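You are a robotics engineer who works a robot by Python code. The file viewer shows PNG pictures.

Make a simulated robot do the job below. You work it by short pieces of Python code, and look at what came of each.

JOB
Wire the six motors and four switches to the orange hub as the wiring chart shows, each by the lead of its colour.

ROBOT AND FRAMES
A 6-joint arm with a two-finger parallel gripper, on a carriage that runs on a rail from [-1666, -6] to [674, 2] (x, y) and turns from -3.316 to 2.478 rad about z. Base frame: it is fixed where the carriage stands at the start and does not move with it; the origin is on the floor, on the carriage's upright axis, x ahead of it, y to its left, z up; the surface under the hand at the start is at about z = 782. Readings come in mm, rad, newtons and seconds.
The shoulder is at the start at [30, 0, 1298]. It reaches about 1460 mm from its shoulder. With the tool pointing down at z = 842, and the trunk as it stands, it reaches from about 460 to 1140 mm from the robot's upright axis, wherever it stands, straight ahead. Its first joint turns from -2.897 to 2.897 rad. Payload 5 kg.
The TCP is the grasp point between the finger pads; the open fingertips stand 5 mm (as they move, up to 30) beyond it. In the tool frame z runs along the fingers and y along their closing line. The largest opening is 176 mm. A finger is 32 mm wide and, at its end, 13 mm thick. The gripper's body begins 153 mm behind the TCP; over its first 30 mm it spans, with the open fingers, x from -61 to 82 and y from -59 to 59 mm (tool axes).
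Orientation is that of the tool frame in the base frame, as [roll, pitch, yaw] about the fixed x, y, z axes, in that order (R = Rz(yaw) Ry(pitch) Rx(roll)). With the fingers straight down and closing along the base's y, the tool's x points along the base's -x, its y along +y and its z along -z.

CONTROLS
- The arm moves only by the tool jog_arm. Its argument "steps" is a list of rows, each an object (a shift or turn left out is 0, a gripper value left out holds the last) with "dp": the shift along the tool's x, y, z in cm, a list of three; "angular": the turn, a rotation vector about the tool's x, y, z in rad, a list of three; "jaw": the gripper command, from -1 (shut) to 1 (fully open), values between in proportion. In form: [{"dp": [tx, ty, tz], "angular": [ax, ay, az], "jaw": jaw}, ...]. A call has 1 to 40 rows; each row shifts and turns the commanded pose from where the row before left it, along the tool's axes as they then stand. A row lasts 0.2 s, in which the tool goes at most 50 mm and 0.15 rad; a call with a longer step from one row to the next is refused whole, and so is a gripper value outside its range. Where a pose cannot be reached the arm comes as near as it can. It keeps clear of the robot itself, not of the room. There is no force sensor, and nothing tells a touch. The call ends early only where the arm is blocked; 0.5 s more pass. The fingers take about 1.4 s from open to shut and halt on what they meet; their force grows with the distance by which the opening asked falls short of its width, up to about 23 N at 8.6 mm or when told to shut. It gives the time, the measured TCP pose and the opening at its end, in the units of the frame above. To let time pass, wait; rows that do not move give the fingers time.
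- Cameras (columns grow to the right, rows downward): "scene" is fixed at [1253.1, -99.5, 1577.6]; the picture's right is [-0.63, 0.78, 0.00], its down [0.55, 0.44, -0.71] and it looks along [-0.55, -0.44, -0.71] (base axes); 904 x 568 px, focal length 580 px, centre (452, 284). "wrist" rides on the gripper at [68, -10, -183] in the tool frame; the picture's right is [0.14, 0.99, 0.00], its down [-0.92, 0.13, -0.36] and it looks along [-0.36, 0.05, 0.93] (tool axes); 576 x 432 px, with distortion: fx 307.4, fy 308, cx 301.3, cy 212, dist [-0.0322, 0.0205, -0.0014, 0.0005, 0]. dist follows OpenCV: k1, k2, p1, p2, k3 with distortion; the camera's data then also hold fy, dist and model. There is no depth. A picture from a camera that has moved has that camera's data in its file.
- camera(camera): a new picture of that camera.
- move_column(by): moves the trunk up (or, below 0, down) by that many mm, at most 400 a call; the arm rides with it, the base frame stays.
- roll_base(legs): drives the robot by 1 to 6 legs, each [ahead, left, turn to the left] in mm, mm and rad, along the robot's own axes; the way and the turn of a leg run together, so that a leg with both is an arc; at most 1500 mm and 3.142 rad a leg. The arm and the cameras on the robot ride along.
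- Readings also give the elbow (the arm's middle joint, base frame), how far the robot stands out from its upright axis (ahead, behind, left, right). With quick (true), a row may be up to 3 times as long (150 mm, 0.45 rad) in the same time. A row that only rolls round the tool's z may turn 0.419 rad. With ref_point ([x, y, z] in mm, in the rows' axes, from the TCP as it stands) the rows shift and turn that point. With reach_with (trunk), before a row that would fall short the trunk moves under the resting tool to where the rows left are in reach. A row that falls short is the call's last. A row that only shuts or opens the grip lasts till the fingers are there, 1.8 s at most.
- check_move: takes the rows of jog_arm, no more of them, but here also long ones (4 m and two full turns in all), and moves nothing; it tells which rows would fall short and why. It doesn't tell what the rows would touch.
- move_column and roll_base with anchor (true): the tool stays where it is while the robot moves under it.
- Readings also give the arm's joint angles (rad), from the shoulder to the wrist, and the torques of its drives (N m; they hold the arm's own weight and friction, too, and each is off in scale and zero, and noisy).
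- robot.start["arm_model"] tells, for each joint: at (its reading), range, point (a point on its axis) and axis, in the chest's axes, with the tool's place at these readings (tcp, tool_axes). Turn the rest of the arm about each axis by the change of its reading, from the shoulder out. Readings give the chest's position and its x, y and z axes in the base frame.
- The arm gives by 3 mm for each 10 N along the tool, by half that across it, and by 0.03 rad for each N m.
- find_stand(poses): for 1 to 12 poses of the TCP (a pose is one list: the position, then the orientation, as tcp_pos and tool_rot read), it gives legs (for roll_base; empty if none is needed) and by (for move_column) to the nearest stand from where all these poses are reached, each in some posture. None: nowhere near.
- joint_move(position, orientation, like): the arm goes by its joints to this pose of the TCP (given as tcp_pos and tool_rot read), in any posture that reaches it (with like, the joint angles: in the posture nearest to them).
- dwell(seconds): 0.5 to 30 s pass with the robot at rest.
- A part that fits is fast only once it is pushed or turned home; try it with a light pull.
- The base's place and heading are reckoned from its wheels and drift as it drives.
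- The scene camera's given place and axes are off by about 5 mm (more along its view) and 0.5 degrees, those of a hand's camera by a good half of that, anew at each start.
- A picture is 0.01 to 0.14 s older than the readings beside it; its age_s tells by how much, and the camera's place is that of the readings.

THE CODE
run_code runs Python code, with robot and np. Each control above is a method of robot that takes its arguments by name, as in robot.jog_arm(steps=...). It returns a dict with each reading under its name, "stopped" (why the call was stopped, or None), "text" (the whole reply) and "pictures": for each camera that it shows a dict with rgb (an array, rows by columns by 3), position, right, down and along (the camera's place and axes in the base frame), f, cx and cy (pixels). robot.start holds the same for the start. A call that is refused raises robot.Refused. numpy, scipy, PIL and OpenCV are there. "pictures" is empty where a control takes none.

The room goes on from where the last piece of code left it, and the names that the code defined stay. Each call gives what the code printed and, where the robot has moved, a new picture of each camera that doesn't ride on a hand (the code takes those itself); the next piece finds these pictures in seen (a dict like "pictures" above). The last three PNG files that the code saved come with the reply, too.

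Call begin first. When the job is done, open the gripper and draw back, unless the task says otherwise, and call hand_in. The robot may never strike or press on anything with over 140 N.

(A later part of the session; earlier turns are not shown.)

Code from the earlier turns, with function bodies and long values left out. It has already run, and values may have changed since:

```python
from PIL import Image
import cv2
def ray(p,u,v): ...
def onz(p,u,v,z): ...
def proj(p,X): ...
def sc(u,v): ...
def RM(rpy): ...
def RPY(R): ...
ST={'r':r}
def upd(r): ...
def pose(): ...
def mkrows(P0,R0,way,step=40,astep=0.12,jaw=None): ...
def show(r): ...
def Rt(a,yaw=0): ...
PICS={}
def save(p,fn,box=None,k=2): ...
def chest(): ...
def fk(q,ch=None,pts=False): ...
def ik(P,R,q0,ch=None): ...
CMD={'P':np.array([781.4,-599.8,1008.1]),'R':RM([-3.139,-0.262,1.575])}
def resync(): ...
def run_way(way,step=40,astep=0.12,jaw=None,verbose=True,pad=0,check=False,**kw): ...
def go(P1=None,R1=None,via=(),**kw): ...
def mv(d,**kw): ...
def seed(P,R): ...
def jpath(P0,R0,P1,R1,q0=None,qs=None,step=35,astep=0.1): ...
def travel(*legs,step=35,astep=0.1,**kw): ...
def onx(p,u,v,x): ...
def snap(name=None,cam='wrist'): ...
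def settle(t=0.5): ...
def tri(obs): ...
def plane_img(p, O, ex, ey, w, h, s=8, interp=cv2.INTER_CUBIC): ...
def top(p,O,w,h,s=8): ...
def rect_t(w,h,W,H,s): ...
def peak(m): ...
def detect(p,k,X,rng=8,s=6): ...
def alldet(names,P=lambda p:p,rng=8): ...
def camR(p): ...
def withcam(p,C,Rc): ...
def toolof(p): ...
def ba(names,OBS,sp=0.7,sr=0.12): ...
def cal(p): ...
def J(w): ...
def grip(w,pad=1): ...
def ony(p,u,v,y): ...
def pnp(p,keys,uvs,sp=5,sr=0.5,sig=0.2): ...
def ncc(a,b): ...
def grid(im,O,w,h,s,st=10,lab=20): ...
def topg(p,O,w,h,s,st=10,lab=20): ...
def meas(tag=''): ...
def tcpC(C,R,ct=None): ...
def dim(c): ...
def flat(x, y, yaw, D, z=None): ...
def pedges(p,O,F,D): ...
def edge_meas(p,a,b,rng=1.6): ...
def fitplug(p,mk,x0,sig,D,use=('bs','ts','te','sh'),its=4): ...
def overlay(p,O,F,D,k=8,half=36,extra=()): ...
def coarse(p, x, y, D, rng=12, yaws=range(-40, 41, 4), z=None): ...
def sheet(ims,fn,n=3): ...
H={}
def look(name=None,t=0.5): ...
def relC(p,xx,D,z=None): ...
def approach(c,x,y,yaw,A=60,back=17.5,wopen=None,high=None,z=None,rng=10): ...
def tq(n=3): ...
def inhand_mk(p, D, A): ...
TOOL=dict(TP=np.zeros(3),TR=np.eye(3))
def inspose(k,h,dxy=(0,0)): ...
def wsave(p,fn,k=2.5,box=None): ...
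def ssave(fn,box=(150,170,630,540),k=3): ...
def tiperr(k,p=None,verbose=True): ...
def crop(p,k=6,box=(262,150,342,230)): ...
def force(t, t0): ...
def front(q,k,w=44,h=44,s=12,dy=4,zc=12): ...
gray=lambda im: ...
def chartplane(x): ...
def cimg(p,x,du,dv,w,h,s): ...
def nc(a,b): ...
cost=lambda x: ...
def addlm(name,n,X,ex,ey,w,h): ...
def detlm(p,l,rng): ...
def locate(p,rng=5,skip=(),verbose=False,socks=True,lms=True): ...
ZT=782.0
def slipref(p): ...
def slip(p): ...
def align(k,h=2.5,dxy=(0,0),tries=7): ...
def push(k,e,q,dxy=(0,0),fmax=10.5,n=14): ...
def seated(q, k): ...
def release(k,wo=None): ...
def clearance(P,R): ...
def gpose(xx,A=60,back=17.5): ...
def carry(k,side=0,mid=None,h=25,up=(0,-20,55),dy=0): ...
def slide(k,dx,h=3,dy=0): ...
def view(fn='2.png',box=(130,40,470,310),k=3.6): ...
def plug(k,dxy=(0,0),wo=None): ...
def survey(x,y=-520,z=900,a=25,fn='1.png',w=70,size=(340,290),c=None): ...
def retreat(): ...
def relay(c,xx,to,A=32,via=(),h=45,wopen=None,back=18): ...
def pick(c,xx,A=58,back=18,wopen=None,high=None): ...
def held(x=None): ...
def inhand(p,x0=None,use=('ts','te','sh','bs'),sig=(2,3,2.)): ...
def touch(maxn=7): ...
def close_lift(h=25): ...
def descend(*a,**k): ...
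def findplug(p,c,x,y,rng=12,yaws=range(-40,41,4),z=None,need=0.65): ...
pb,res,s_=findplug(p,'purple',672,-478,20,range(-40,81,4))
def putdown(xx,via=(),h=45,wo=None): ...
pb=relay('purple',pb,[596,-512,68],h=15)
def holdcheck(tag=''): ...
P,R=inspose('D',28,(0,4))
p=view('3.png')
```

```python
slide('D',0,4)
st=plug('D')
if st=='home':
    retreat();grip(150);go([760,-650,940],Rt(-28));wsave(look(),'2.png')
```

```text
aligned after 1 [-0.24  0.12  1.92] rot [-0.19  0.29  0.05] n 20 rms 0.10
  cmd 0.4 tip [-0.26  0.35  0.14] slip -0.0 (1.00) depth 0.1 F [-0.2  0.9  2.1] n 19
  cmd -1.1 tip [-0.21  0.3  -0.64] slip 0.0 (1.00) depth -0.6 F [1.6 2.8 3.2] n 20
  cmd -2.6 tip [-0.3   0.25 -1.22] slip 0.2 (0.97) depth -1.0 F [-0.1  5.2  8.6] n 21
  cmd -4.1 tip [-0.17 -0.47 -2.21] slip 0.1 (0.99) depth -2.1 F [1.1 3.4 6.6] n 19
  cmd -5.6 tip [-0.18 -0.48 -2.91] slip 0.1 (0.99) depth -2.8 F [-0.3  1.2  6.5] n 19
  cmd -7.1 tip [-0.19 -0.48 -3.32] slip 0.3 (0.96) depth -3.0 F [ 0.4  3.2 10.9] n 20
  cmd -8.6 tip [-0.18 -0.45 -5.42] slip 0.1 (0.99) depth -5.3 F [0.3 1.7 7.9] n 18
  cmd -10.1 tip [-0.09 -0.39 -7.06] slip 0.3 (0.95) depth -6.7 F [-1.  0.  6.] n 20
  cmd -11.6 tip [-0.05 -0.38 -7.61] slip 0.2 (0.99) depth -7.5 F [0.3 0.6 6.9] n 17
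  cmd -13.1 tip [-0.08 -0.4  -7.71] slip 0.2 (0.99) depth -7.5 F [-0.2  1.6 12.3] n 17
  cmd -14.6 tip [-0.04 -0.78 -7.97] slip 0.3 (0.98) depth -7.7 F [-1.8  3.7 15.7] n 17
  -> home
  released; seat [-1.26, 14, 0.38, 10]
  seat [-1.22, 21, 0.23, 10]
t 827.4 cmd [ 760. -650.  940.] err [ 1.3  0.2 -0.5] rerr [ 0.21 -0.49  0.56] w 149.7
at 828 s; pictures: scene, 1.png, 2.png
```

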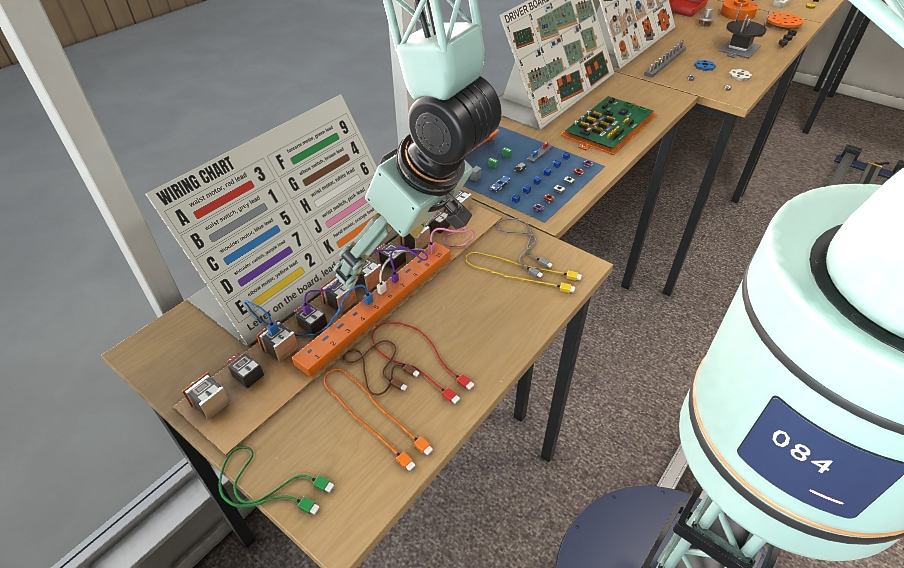

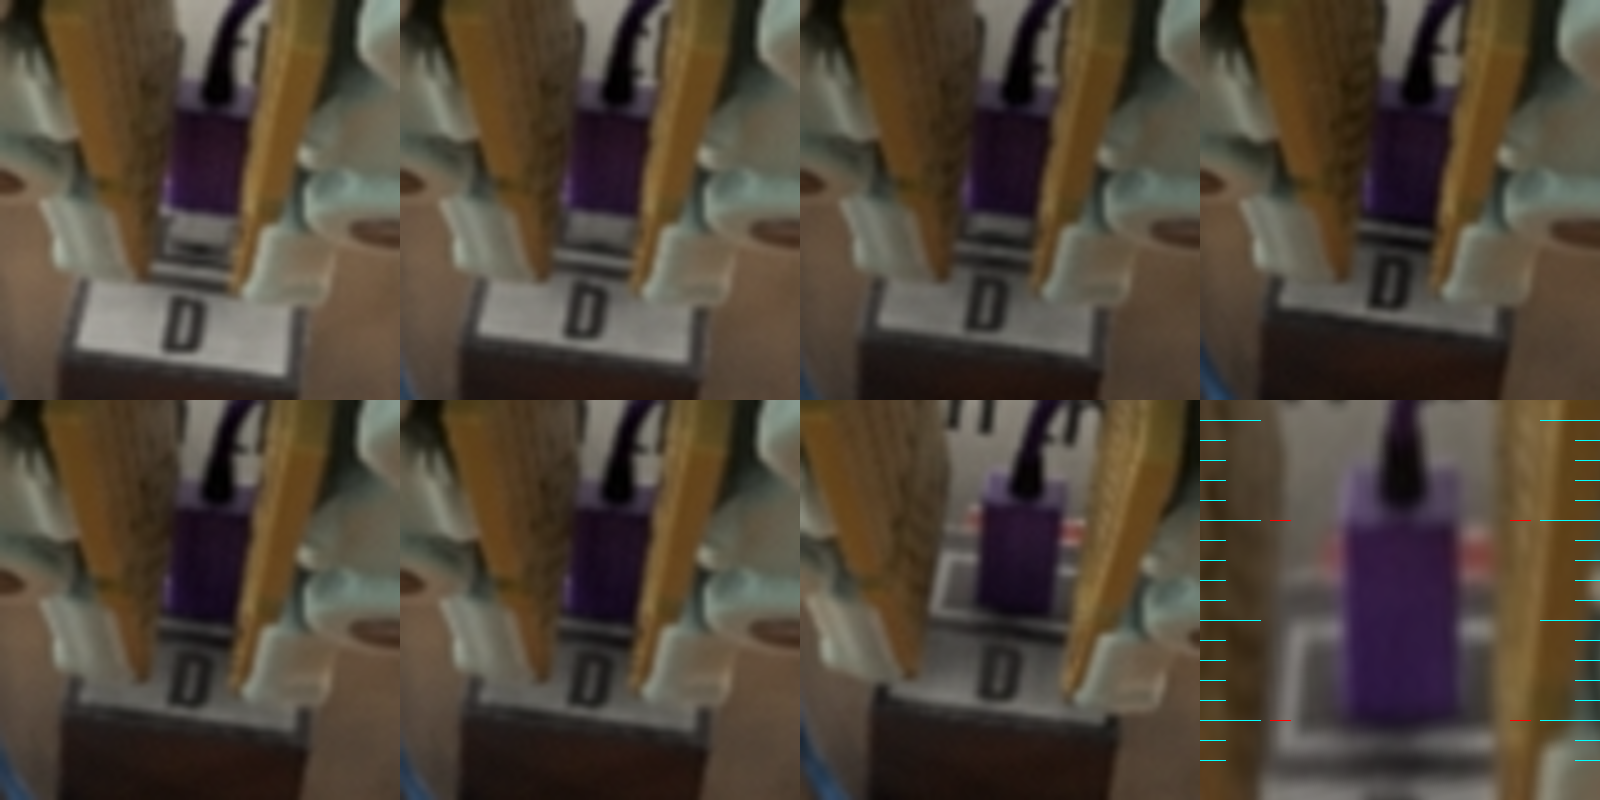

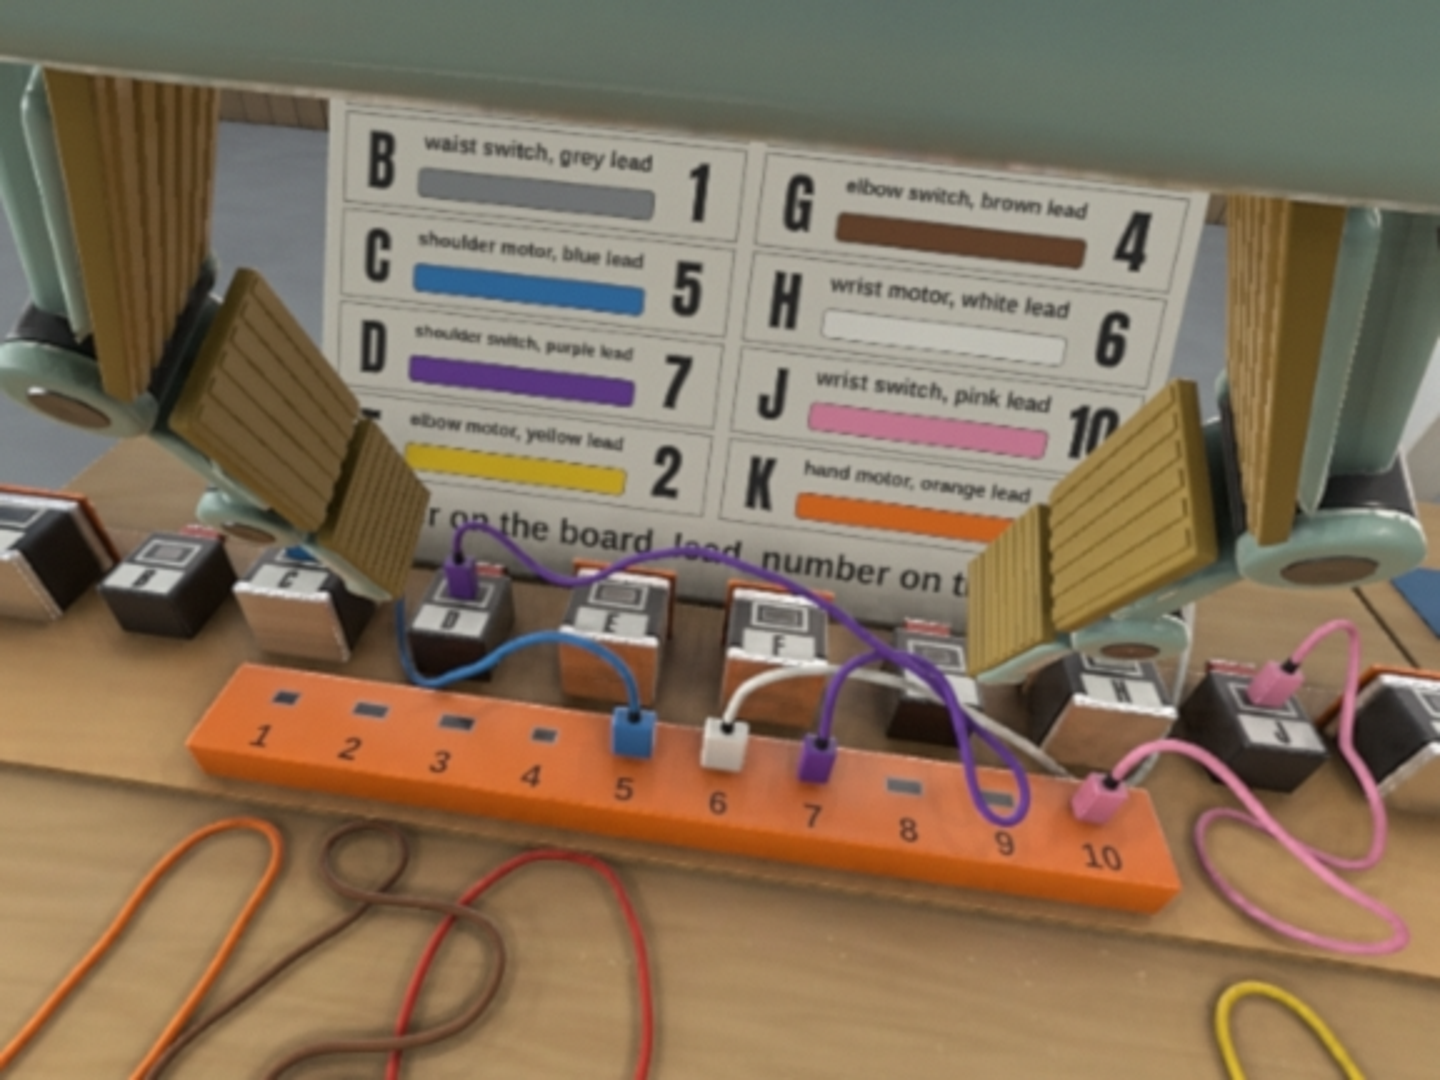

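```python
p=survey(860,y=-530,w=176,c=[860,-530,789],size=(300,290),fn='2.png')
b2,res,s_=findplug(p,'brown',868,-523,8,need=0.4);print(b2,s_)
b1,res,s_=findplug(p,'brown',834,-526,8,need=0.4);print(b1,s_)
print(clearance(*gpose(b2,32,18)))
```

```text
[ 867.88 -522.7     4.54] 0.99192107
[ 831.76 -524.77  -31.08] 1.0051696
{'hub': 72, 'dev': 91, 'plug': 83, 'chart': 142}
at 832 s; pictures: scene, 2.png
```

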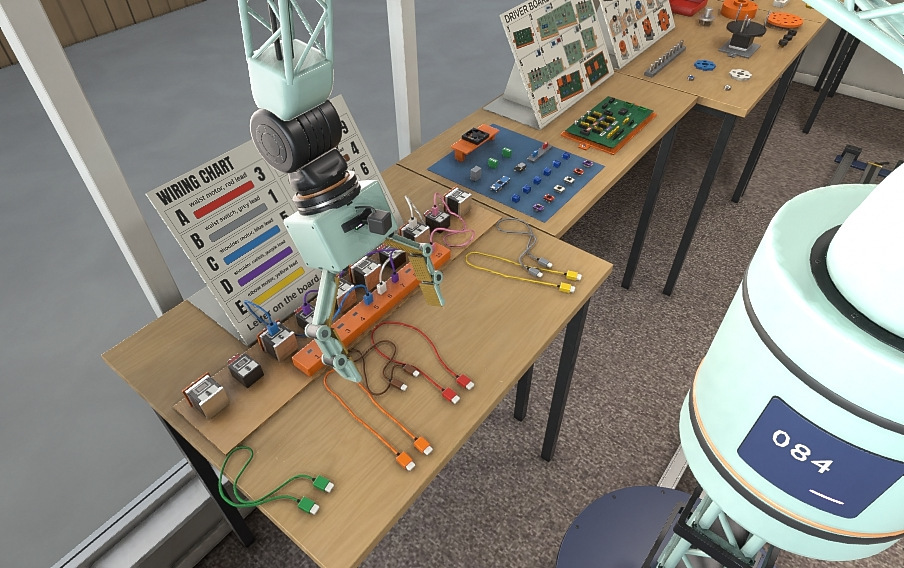

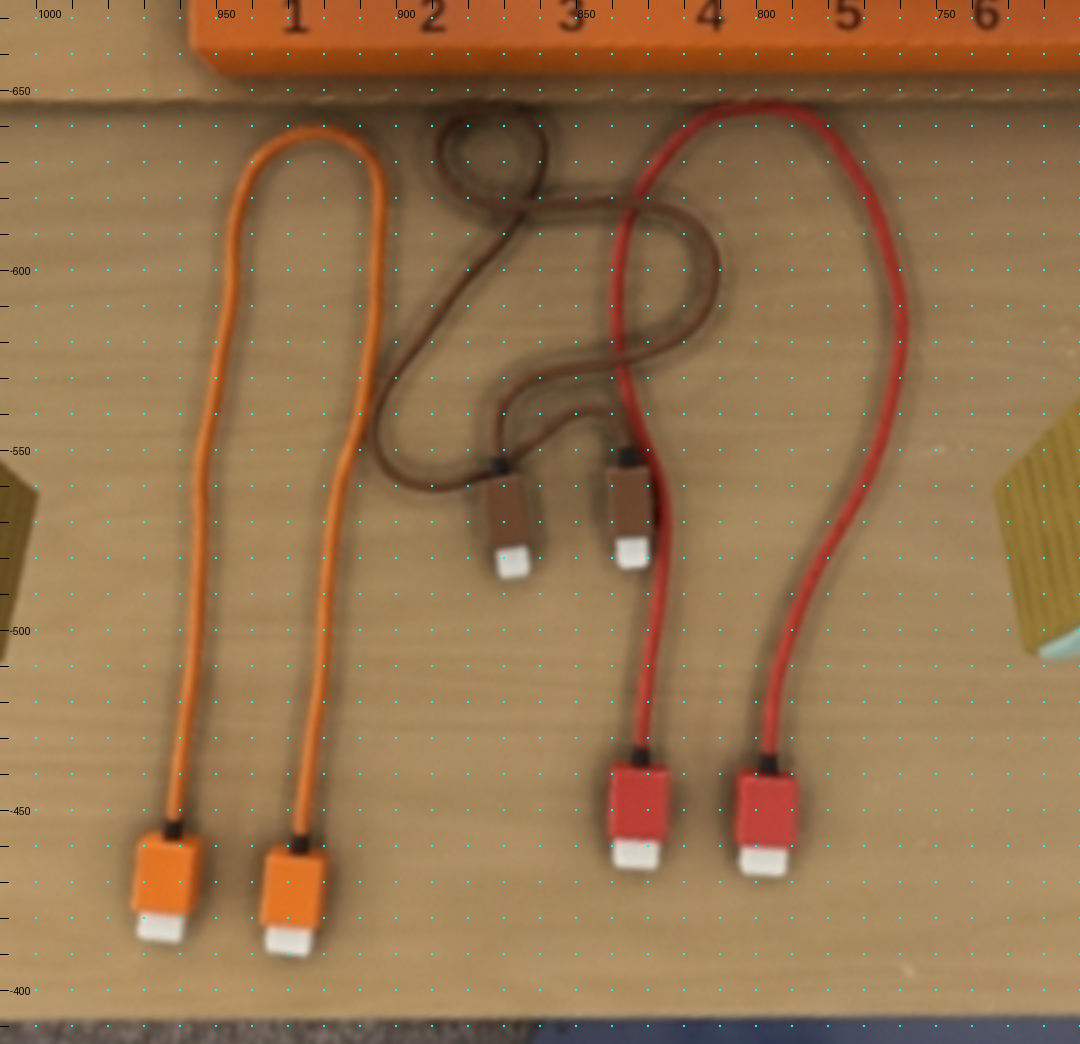

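```python
COL={'red':(190,55,48),'brown':(105,65,42),'grey':(125,128,128),'yellow':(215,180,45),'green':(45,140,50),'orange':(230,110,30)}
def coarse(p,x,y,D,rng=12,yaws=range(-40,41,4),z=None,c=None):
    s=3;z=(ZT if z is None else z);S=int(2*(rng+26));im=top(p,[x,y,z+D['T']-1],S,S,s).astype(np.float32)
    best=(-9,)
    ch=im/(im.sum(2,keepdims=True)+1);cc=np.array(COL[c],float);cc/=cc.sum()
    un=np.exp(-(np.linalg.norm(ch-cc,axis=2)/{'brown':0.045,'grey':0.04}.get(c,0.09))**2)
    wh=np.clip((im.min(2)-115)/50,0,1)*(np.linalg.norm(ch-1/3,axis=2)<0.05)
    if c=='grey': un*=im.mean(2)<175
    gx,gy=np.meshgrid(-((np.arange(52*s)+.5)/s-26),(np.arange(52*s)+.5)/s-26)
    for yaw in yaws:
        a=np.radians(yaw);v=gx*np.cos(a)+gy*np.sin(a);u=-gx*np.sin(a)+gy*np.cos(a)
        box=lambda hw,u0,u1:((abs(v)<hw)&(u>u0)&(u<u1)).astype(np.float32)
        b=box(D['W']/2,-20,0);rb=box(D['W']/2+3,-23,0)-b;t=box(D['w']/2,0,8);rt=box(D['w']/2+3,0,11)-t
        m=cv2.matchTemplate(un.astype(np.float32),b/b.sum()-rb/rb.sum(),cv2.TM_CCORR)+cv2.matchTemplate(wh.astype(np.float32),t/t.sum()-rt/rt.sum(),cv2.TM_CCORR)
        j,i=np.unravel_index(m.argmax(),m.shape)
        if m[j,i]>best[0]: best=(m[j,i],x-(i/s-rng),y+j/s-rng,yaw)
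    return best
def findplug(p,c,x,y,rng=12,yaws=range(-40,41,4),z=None,need=0.75):
    D=dim(c);b=coarse(p,x,y,D,rng,yaws,z,c)
    if b[0]<need:
        wsave(p,'2.png');raise RuntimeError('plug not found %s'%(b,))
    xx,res=fitplug(p,lambda x:flat(*x,D,z),b[1:],np.array([3,3,8]),D)
    return xx,res,b[0]
for pp,c,x,y in[(p,'brown',868,-523),(p,'brown',834,-526),(p,'red',833,-442),(p,'orange',929,-418),(cal(PICS['p520']),'grey',500,-492),(cal(PICS['p520']),'yellow',500,-420),(cal(PICS['p1080']),'green',1062,-490)]:
    r_=findplug(pp,c,x,y,10,need=0);print(c,r_[0],r_[2])
b2=relay('brown',b2,[880,-448,0],back=11,h=25)
print(clearance(*gpose(b2,58,17.5)));ssave('3.png')
```

```text
brown [ 867.89 -522.7     4.72] 1.3020235
brown [ 834.4  -525.4     3.94] 1.354349
red [ 832.96 -441.67   -3.43] 1.3597271
orange [ 930.01 -417.72   -5.98] 1.2751641
grey [ 500.19 -491.41   -0.52] 1.7798475
yellow [ 497.25 -420.49   20.21] 1.3036819
green [1065.73 -491.49   12.78] 1.1722665
plug [ 868.33 -523.4     6.19] score 1.25 res [-0.02, -0.03, 0.09, -0.89, 1.26, -0.02, 0.15, -0.07] relC (array([ 2.62, -9.63, 33.37]), np.float64(-1.436461697910024))
  plug [ 868.51 -522.61    4.85] C rel [  0.67 -10.73  13.02] yaw err 1.2
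  plug [ 868.35 -522.93    6.75] C rel [ -0.69 -11.33   4.5 ] yaw err -2.0
  touch after 0 F [-0.7 -0.3  3.3]
  down: plug [ 868.46 -523.31    7.65] C rel [  0.42 -10.51  -0.22] in hand [-0.58 10.58  0.53]
  shut w 12.0 [ 0.05 11.06  0.1 ]
  lifted w 12.0 [ 0.04 11.01  0.13] [-0.08, -0.6, 0.81, -0.3, 0.04, 0.13, 0.43, 0.39, -0.08]
  laid [ 878.87 -450.22    1.32] score 1.44
{'hub': 30, 'dev': 48, 'plug': 40, 'chart': 46}
at 851 s; pictures: scene, 1.png, 3.png
```

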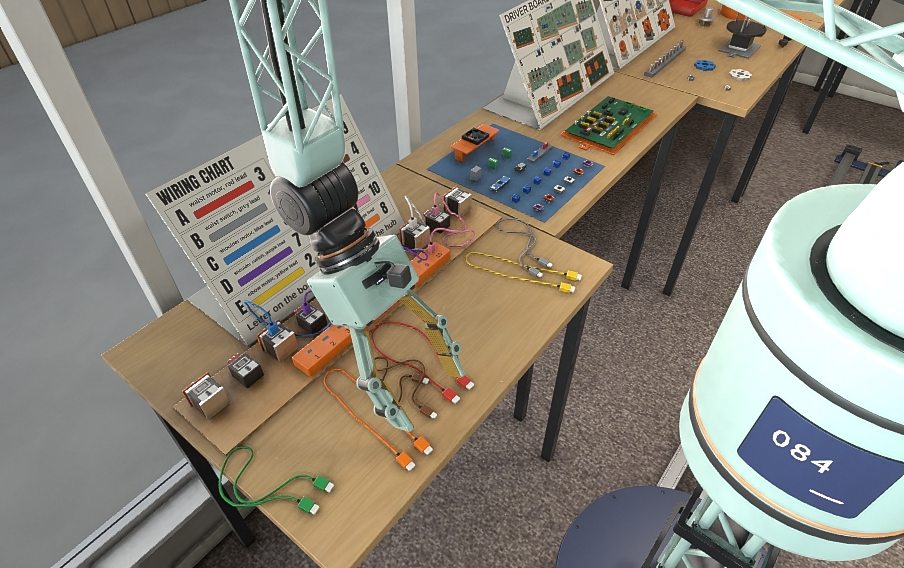

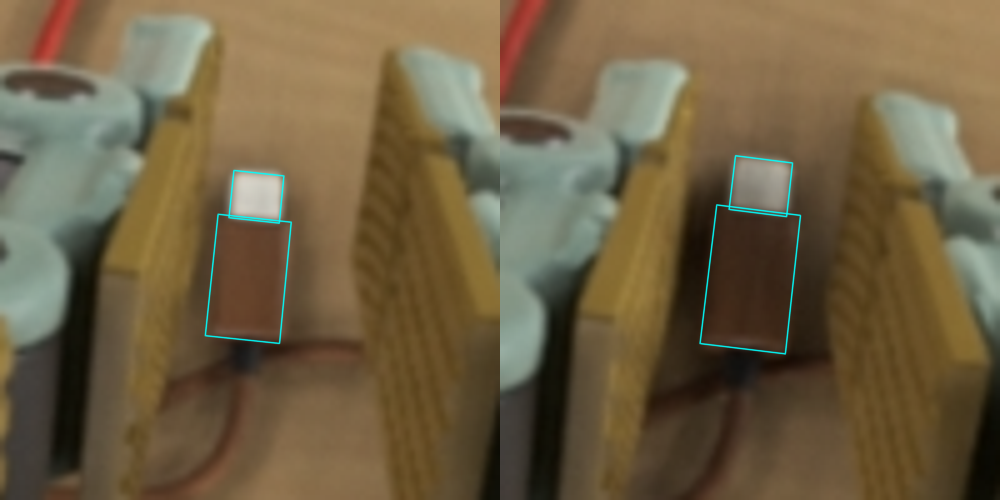

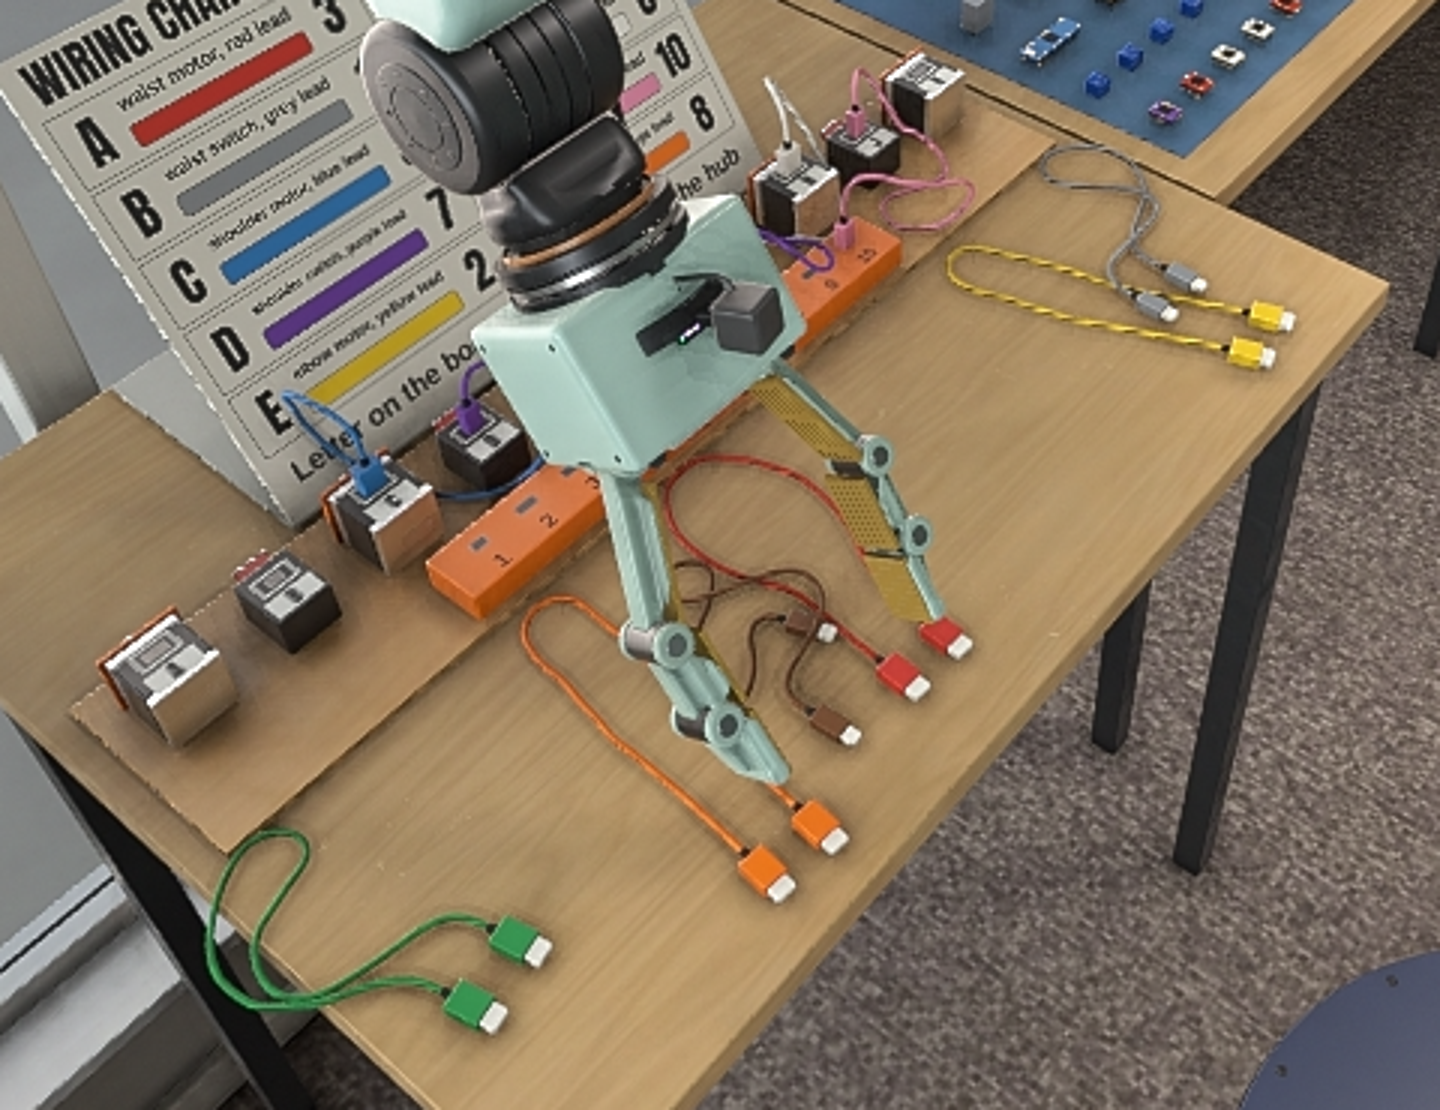

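```python
pick('brown',b2,A=60,back=17)
mv([0,0,50],step=12,verbose=False);holdcheck()
carry('4',side=40,mid=[870,-575,925],h=24,dy=6,up=(0,0,10))
p=view();ssave('3.png');print(inhand(p)[:2],ST['r']['width'])
```

```text
clear {'hub': 24, 'dev': 40, 'plug': 30, 'chart': 36}
plug [ 878.81 -450.78    0.78] score 1.08 res [0.01, -1.19, 0.19, 0.11, -0.19, -0.16, 0.4, -0.18, -0.09, 0.03] relC (array([  3.11, -16.57,  33.23]), np.float64(0.5118059294476014))
  plug [ 878.48 -450.65    3.27] C rel [ -0.52 -16.75  11.68] yaw err -2.4
  plug [ 878.22 -451.21    3.49] C rel [ -1.24 -16.37   4.15] yaw err -0.1
  touch after 2 F [0.  2.4 2.4]
  down: plug [ 878.91 -451.56   -1.26] C rel [  2.34 -16.34  -0.79] in hand [-0.48 17.1   0.33]
  shut w 11.8 [ 0.   16.75  0.17]
  lifted w 0.0 [-0.02 18.87 -0.11] [-0.15, -0.01, 0.64]
Traceback (most recent call last):
  File "code67", line 2, in <module>
    pick('brown',b2,A=60,back=17)
    ~~~~^^^^^^^^^^^^^^^^^^^^^^^^^
  File "code47", line 18, in pick
    close_lift();sheet(H['ims'],'1.png',3);assert abs(ST['r']['width']-H['D']['W'])<1.0
                                                  ^^^^^^^^^^^^^^^^^^^^^^^^^^^^^^^^^^^^^
AssertionError
at 865 s; pictures: scene, 1.png
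```

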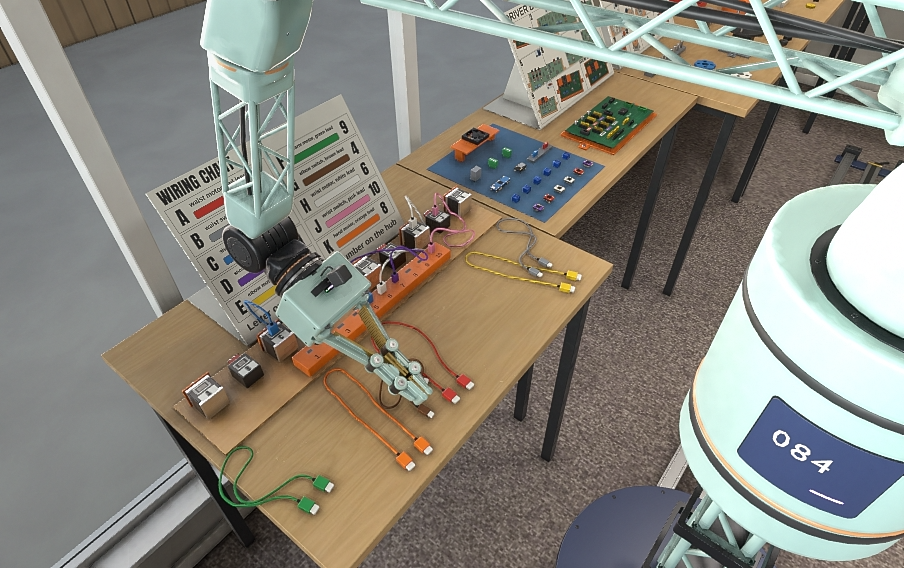

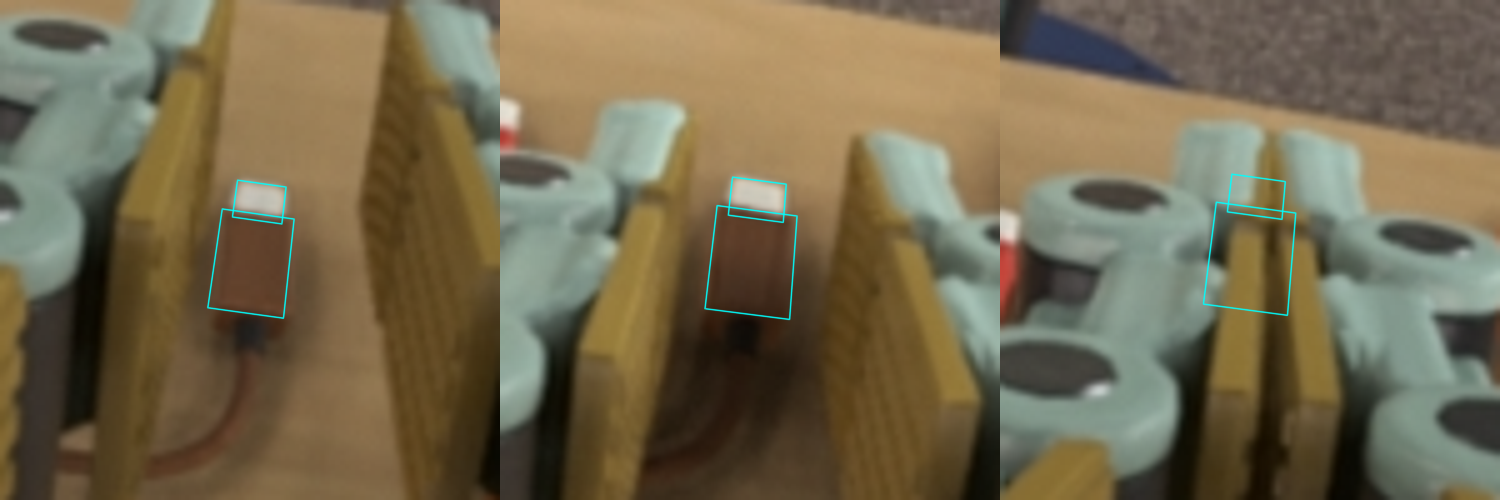

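```python
grip(100);mv([0,0,10],verbose=False)
p=look();b2,res,s_=findplug(p,'brown',878,-452,15);print(b2,s_,res)
ims=[overlay(p,*flat(*b2,dim('brown')),dim('brown'),k=10,half=25)]
print(clearance(*gpose(b2,63,15.5)))
approach('brown',*b2,A=63,back=15.3,high=15);x=descend()
cr=lambda p:crop(p,10,(277,165,327,215))[::-1,::-1]
ims.append(cr(H['pdown']))
print(grip(0,2));p=look();ims.append(cr(p));print(inhand(p,[0,x[1]+.5,0])[:2],force(tq(),H['tfree']))
for d in (2,3,8):
    mv([0,0,d],verbose=False,step=3);p=look();ims.append(cr(p));print(ST['r']['width'],inhand(p,[0,x[1]+.5,0])[0],force(tq(),H['tfree']))
sheet(ims,'1.png')
```

```text
[ 880.2  -455.42   -0.31] 1.094662 [('ts', 0.04), ('te', 0.11), ('sh', -0.13), ('bs', -0.21), ('bs', 0.22), ('ts', -0.05), ('te', -0.12), ('sh', 0.1)]
{'hub': 14, 'dev': 26, 'plug': 14, 'chart': 16}
plug [ 880.85 -455.31   -0.34] score 1.05 res [-0.33, 0.03, -0.08, -0.11, 0.03, -0.1, 0.06] relC (array([  2.21, -14.23,  34.08]), np.float64(-0.039403535626065564))
  plug [ 880.76 -454.71   -0.13] C rel [  0.75 -15.11  13.07] yaw err -0.2
  plug [ 880.23 -456.     -0.94] C rel [ -0.1  -15.08   2.45] yaw err 0.9
  touch after 0 F [-0.5  0.2  2.3]
  down: plug [ 880.91 -455.86    0.37] C rel [ -0.53 -15.22  -0.58] in hand [ 0.26 15.77  1.05]
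12.2
(array([ 0.01, 16.37,  0.17]), [('bs', -0.1), ('bs', -0.39), ('te', 0.19), ('sh', -0.1), ('bs', -0.01), ('ts', 0.48), ('te', -0.06), ('sh', 0.07)]) [ 0.75  0.03 -0.42]
12.2 [ 0.01 16.35  0.19] [-0.28 -0.1   0.36]
12.2 [ 0.01 16.38  0.17] [ 0.77 -0.88  0.19]
12.2 [ 0.02 16.34  0.2 ] [ 0.06 -0.03 -0.42]
at 884 s; pictures: scene, 1.png
```

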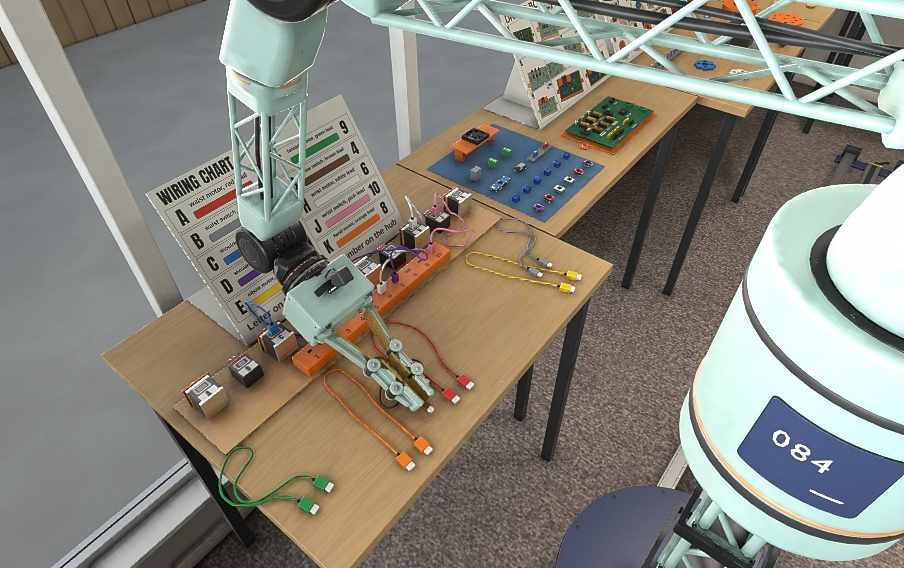

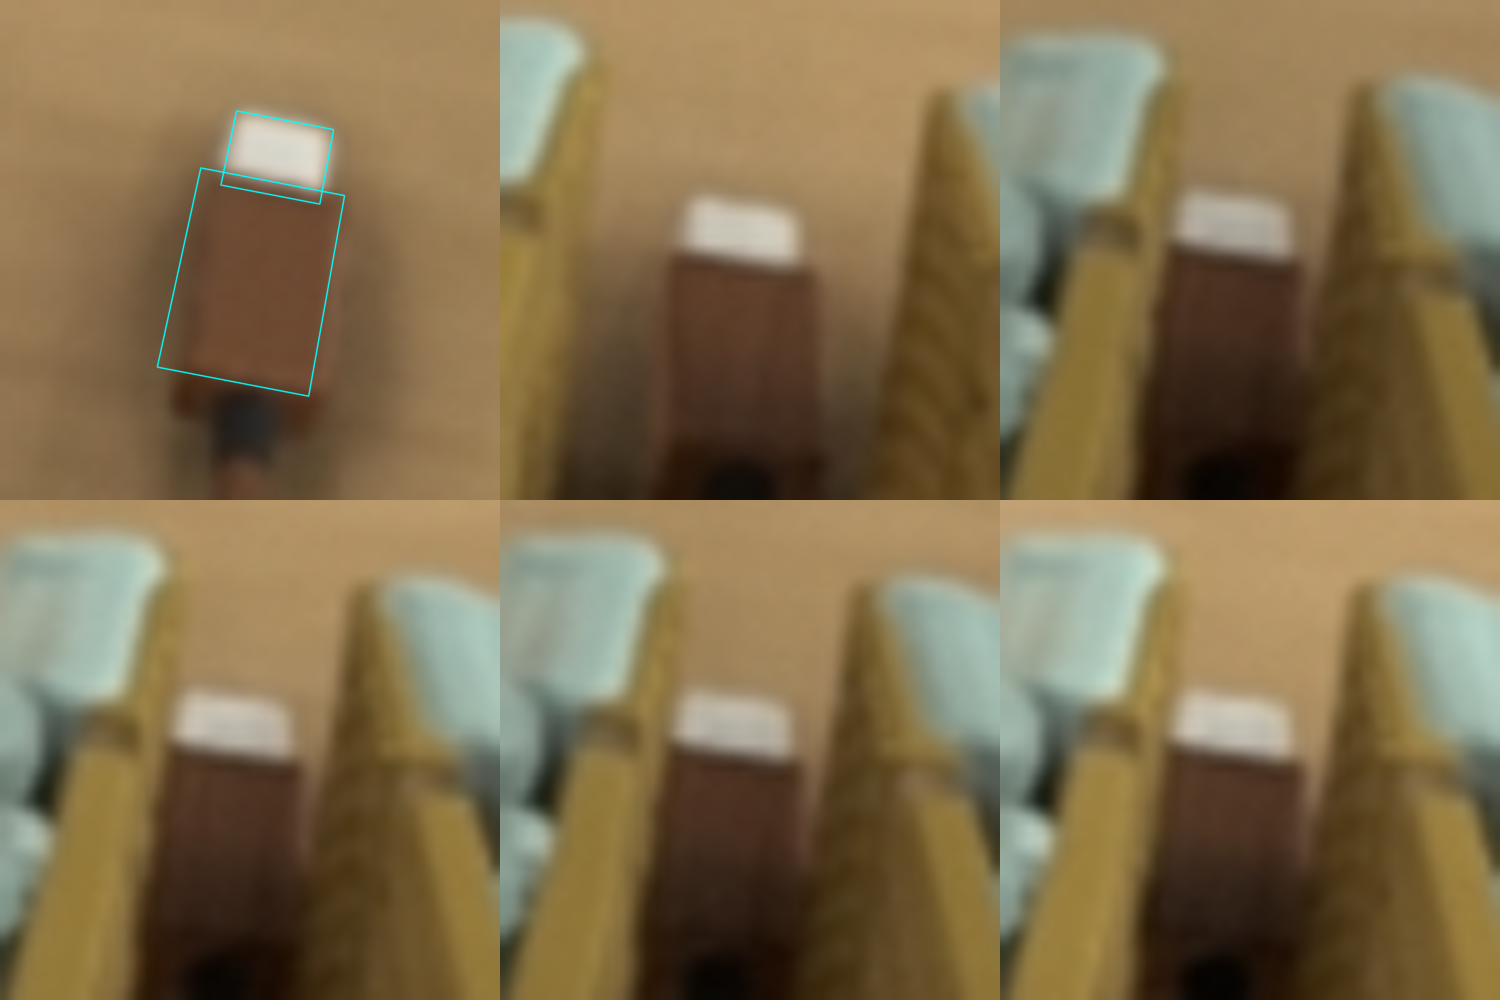

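```python
def tipboot(p,O,F,D):
    # lateral places of the white tip and the black boot in the plug frame given
    out=[]
    for u,n,hw,sg,ln in[(4.2,D['t']/2,D['w']/2,1,2.5),(-22.3,1.5,2.6,-1,2.5)]:
        im=plane_img(p,O+F@np.array([0,u,n]),F[:,0],-F[:,1],2*hw+9,ln,8).astype(np.float32)
        pr=(im.min(2) if sg>0 else -im.max(2)).mean(0);pr=cv2.GaussianBlur(pr[None],(0,0),2)[0];g=np.gradient(pr)
        k=int(round(2*hw*8));sc_=np.minimum(g[:-k],-g[k:])+.3*(g[:-k]-g[k:]);i=sc_.argmax()
        out.append((i+k/2+.5)/8-(hw+4.5))
    return np.array(out),np.degrees(np.arctan2(out[1]-out[0],26.5))
H['ih']=np.array([0,16.36,0]);H['ref']=p
print(tipboot(p,*inhand_mk(p,H['D'],H['A'])(H['ih']),H['D']))
pp=H['pdown'];print('before shut',tipboot(pp,*inhand_mk(pp,H['D'],H['A'])([0,15.8,0]),H['D']))
def shake():
    P=CMD['P'].copy();R=CMD['R']
    run_way([(P+[0,0,22],R),(P+[0,0,4],R),(P+[0,0,22],R),(P+[8,-10,10],R),(P+[-8,5,10],R),(P+[0,0,12],R)],step=30,verbose=False);settle(1.5)
shake();p=holdcheck();print(tipboot(p,*inhand_mk(p,H['D'],H['A'])(H['ih']),H['D']))
Image.fromarray(overlay(p,*inhand_mk(p,H['D'],H['A'])(H['ih']),H['D'],k=10,half=36)).save('1.png')
```

```text
(array([-0.34, -0.04]), np.float64(0.6486037588909818))
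before shut (array([0.16, 1.96]), np.float64(3.8858200754208827))
  hold  w 11.9 u 16.46
(array([-0.34,  0.09]), np.float64(0.9188158066096053))
at 888 s; pictures: scene, 1.png
```

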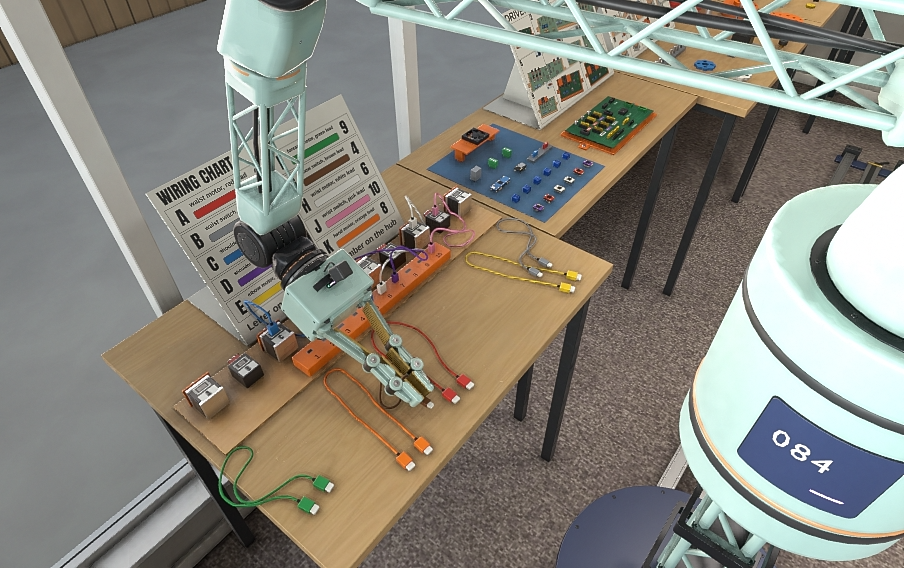

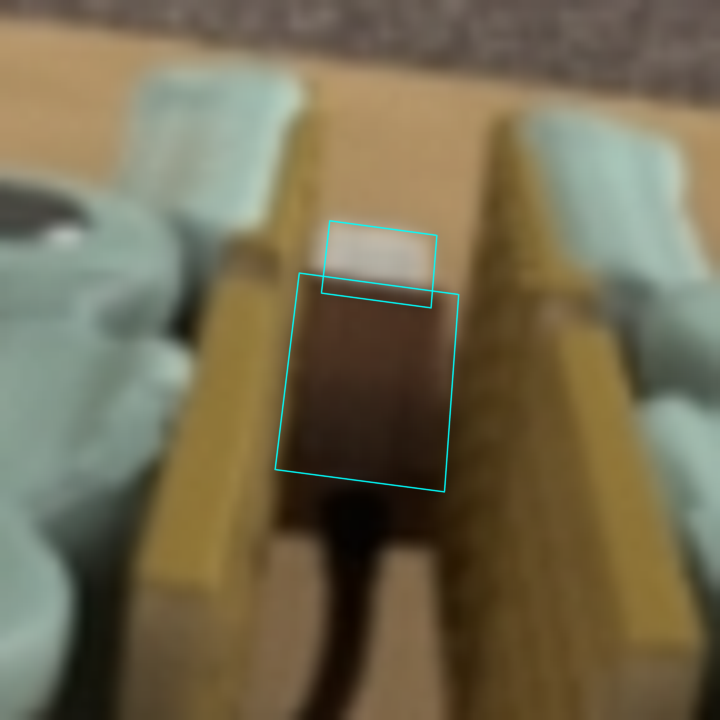

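```python
H['ih']=np.array([-0.28,16.4,0.8])
mv([0,0,40],step=12,verbose=False);holdcheck()
carry('4',side=40,mid=[870,-575,925],h=24,dy=6,up=(0,0,10))
p=view();ssave('3.png');print(inhand(p)[:2],ST['r']['width'])
```

```text
hold  w 11.9 u 16.46
(array([ 0.01, 16.58,  0.11]), [('bs', -0.03), ('bs', -0.64), ('te', -1.02), ('sh', 0.13), ('bs', 0.44), ('ts', 0.37), ('te', 0.82), ('sh', -0.1)]) 11.9
at 897 s; pictures: scene, 2.png, 3.png
```

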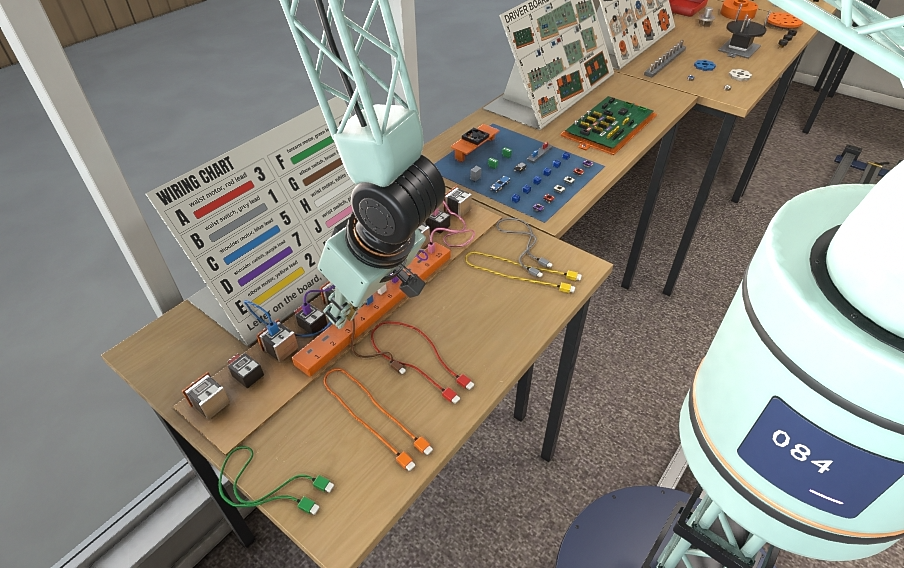

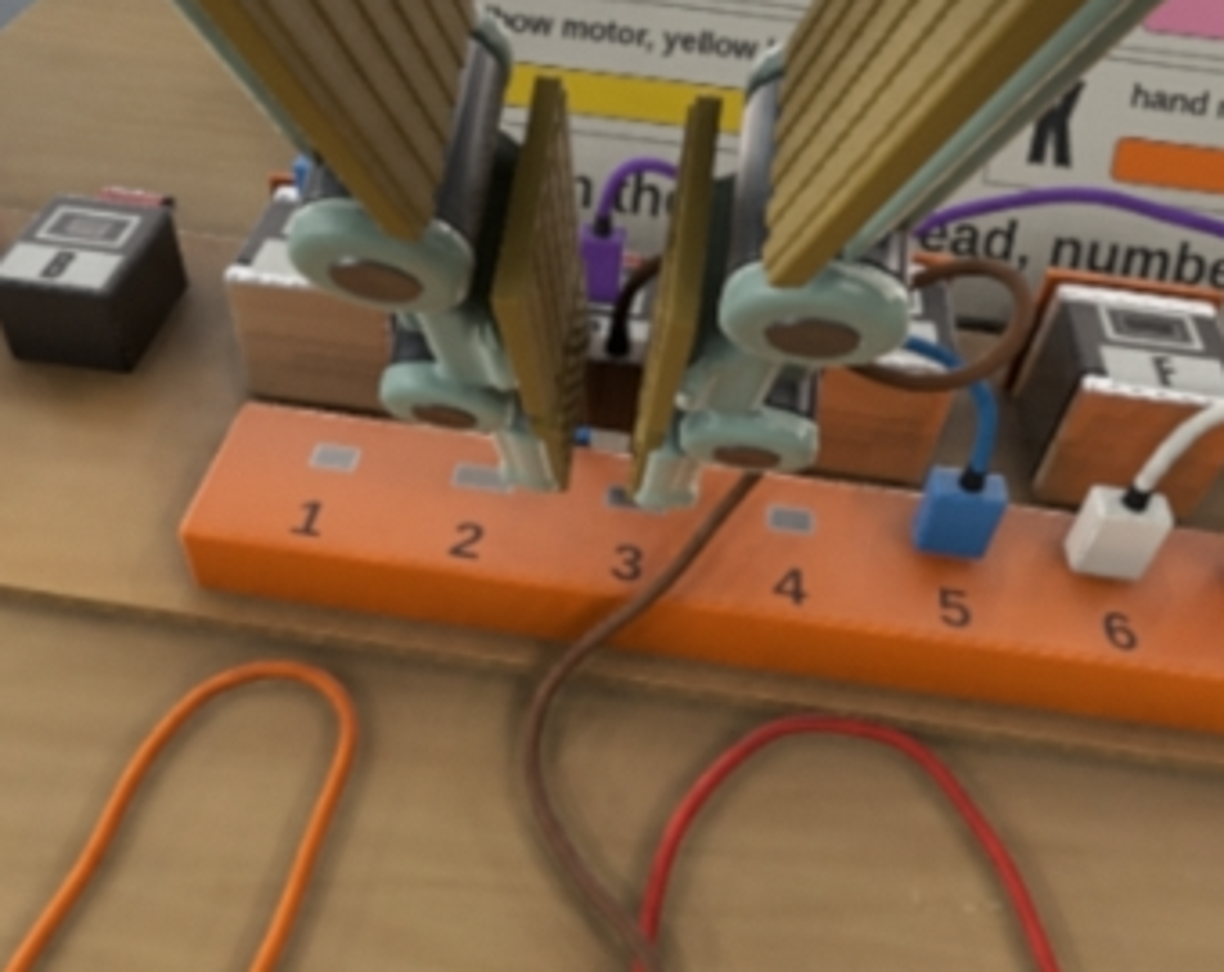

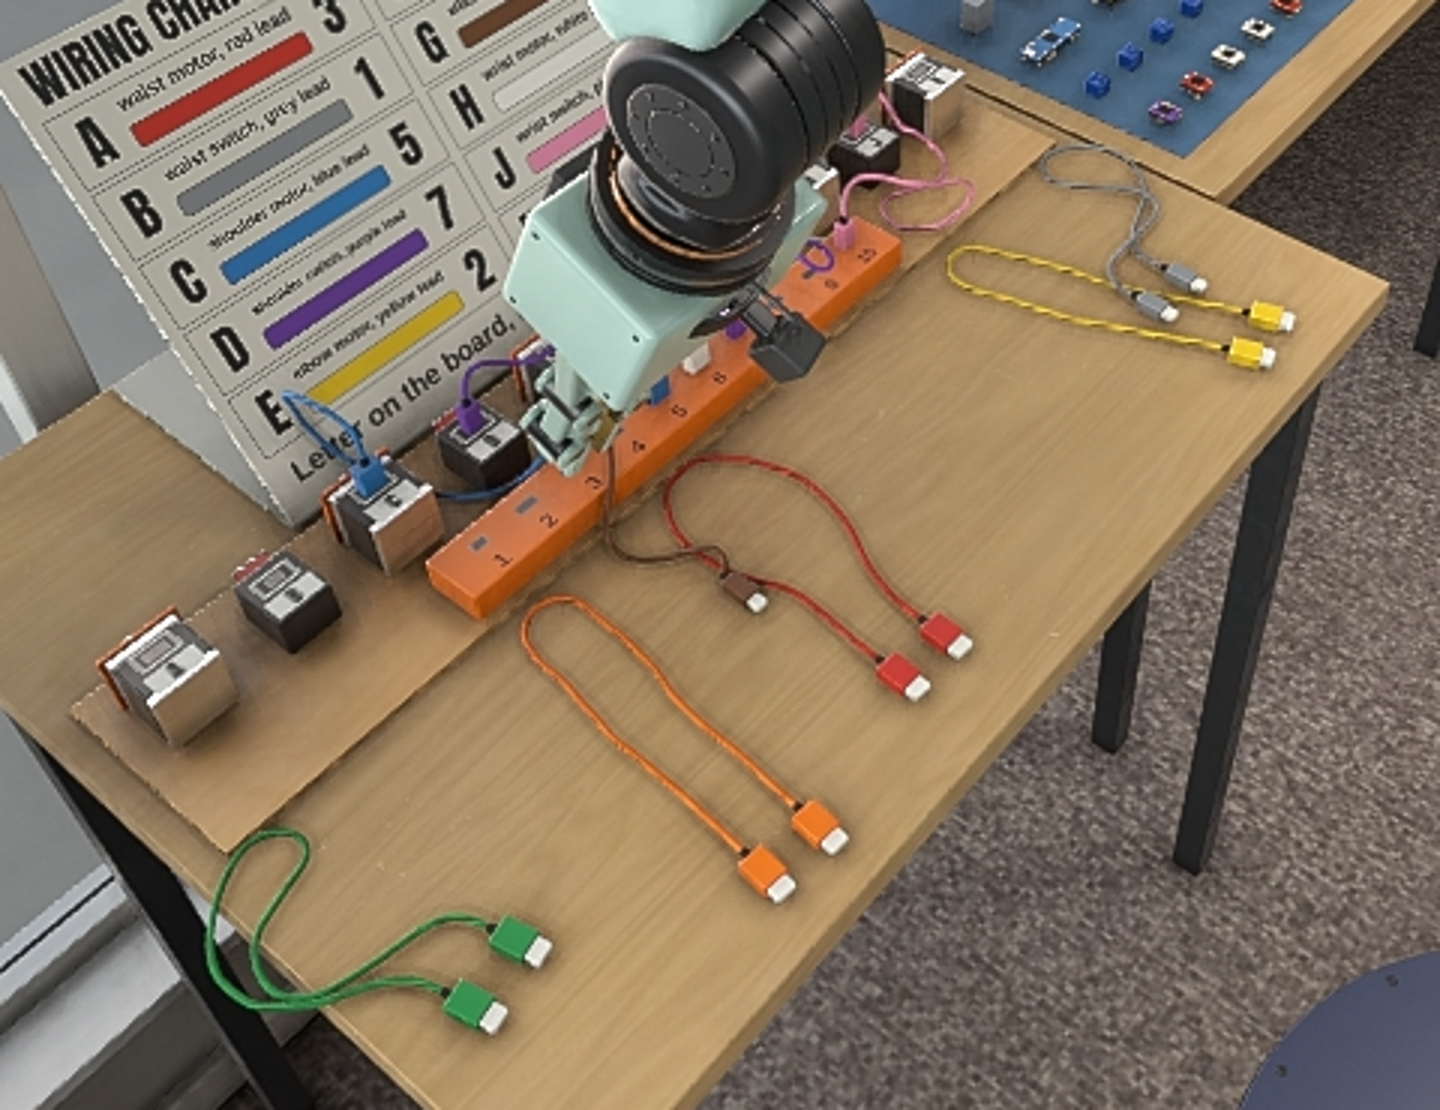

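```python
def at(k,dx,dy,h,step=10):
    P,R=inspose(k,h,(dx,dy));go(P,R,step=step,verbose=False)
at('4',40,25,60);at('4',-140,35,60,15);ssave('1.png')
at('4',0,20,55,10);at('4',0,6,22)
p=view();ssave('3.png')
```

```text
at 908 s; pictures: scene, 1.png, 2.png, 3.png
```

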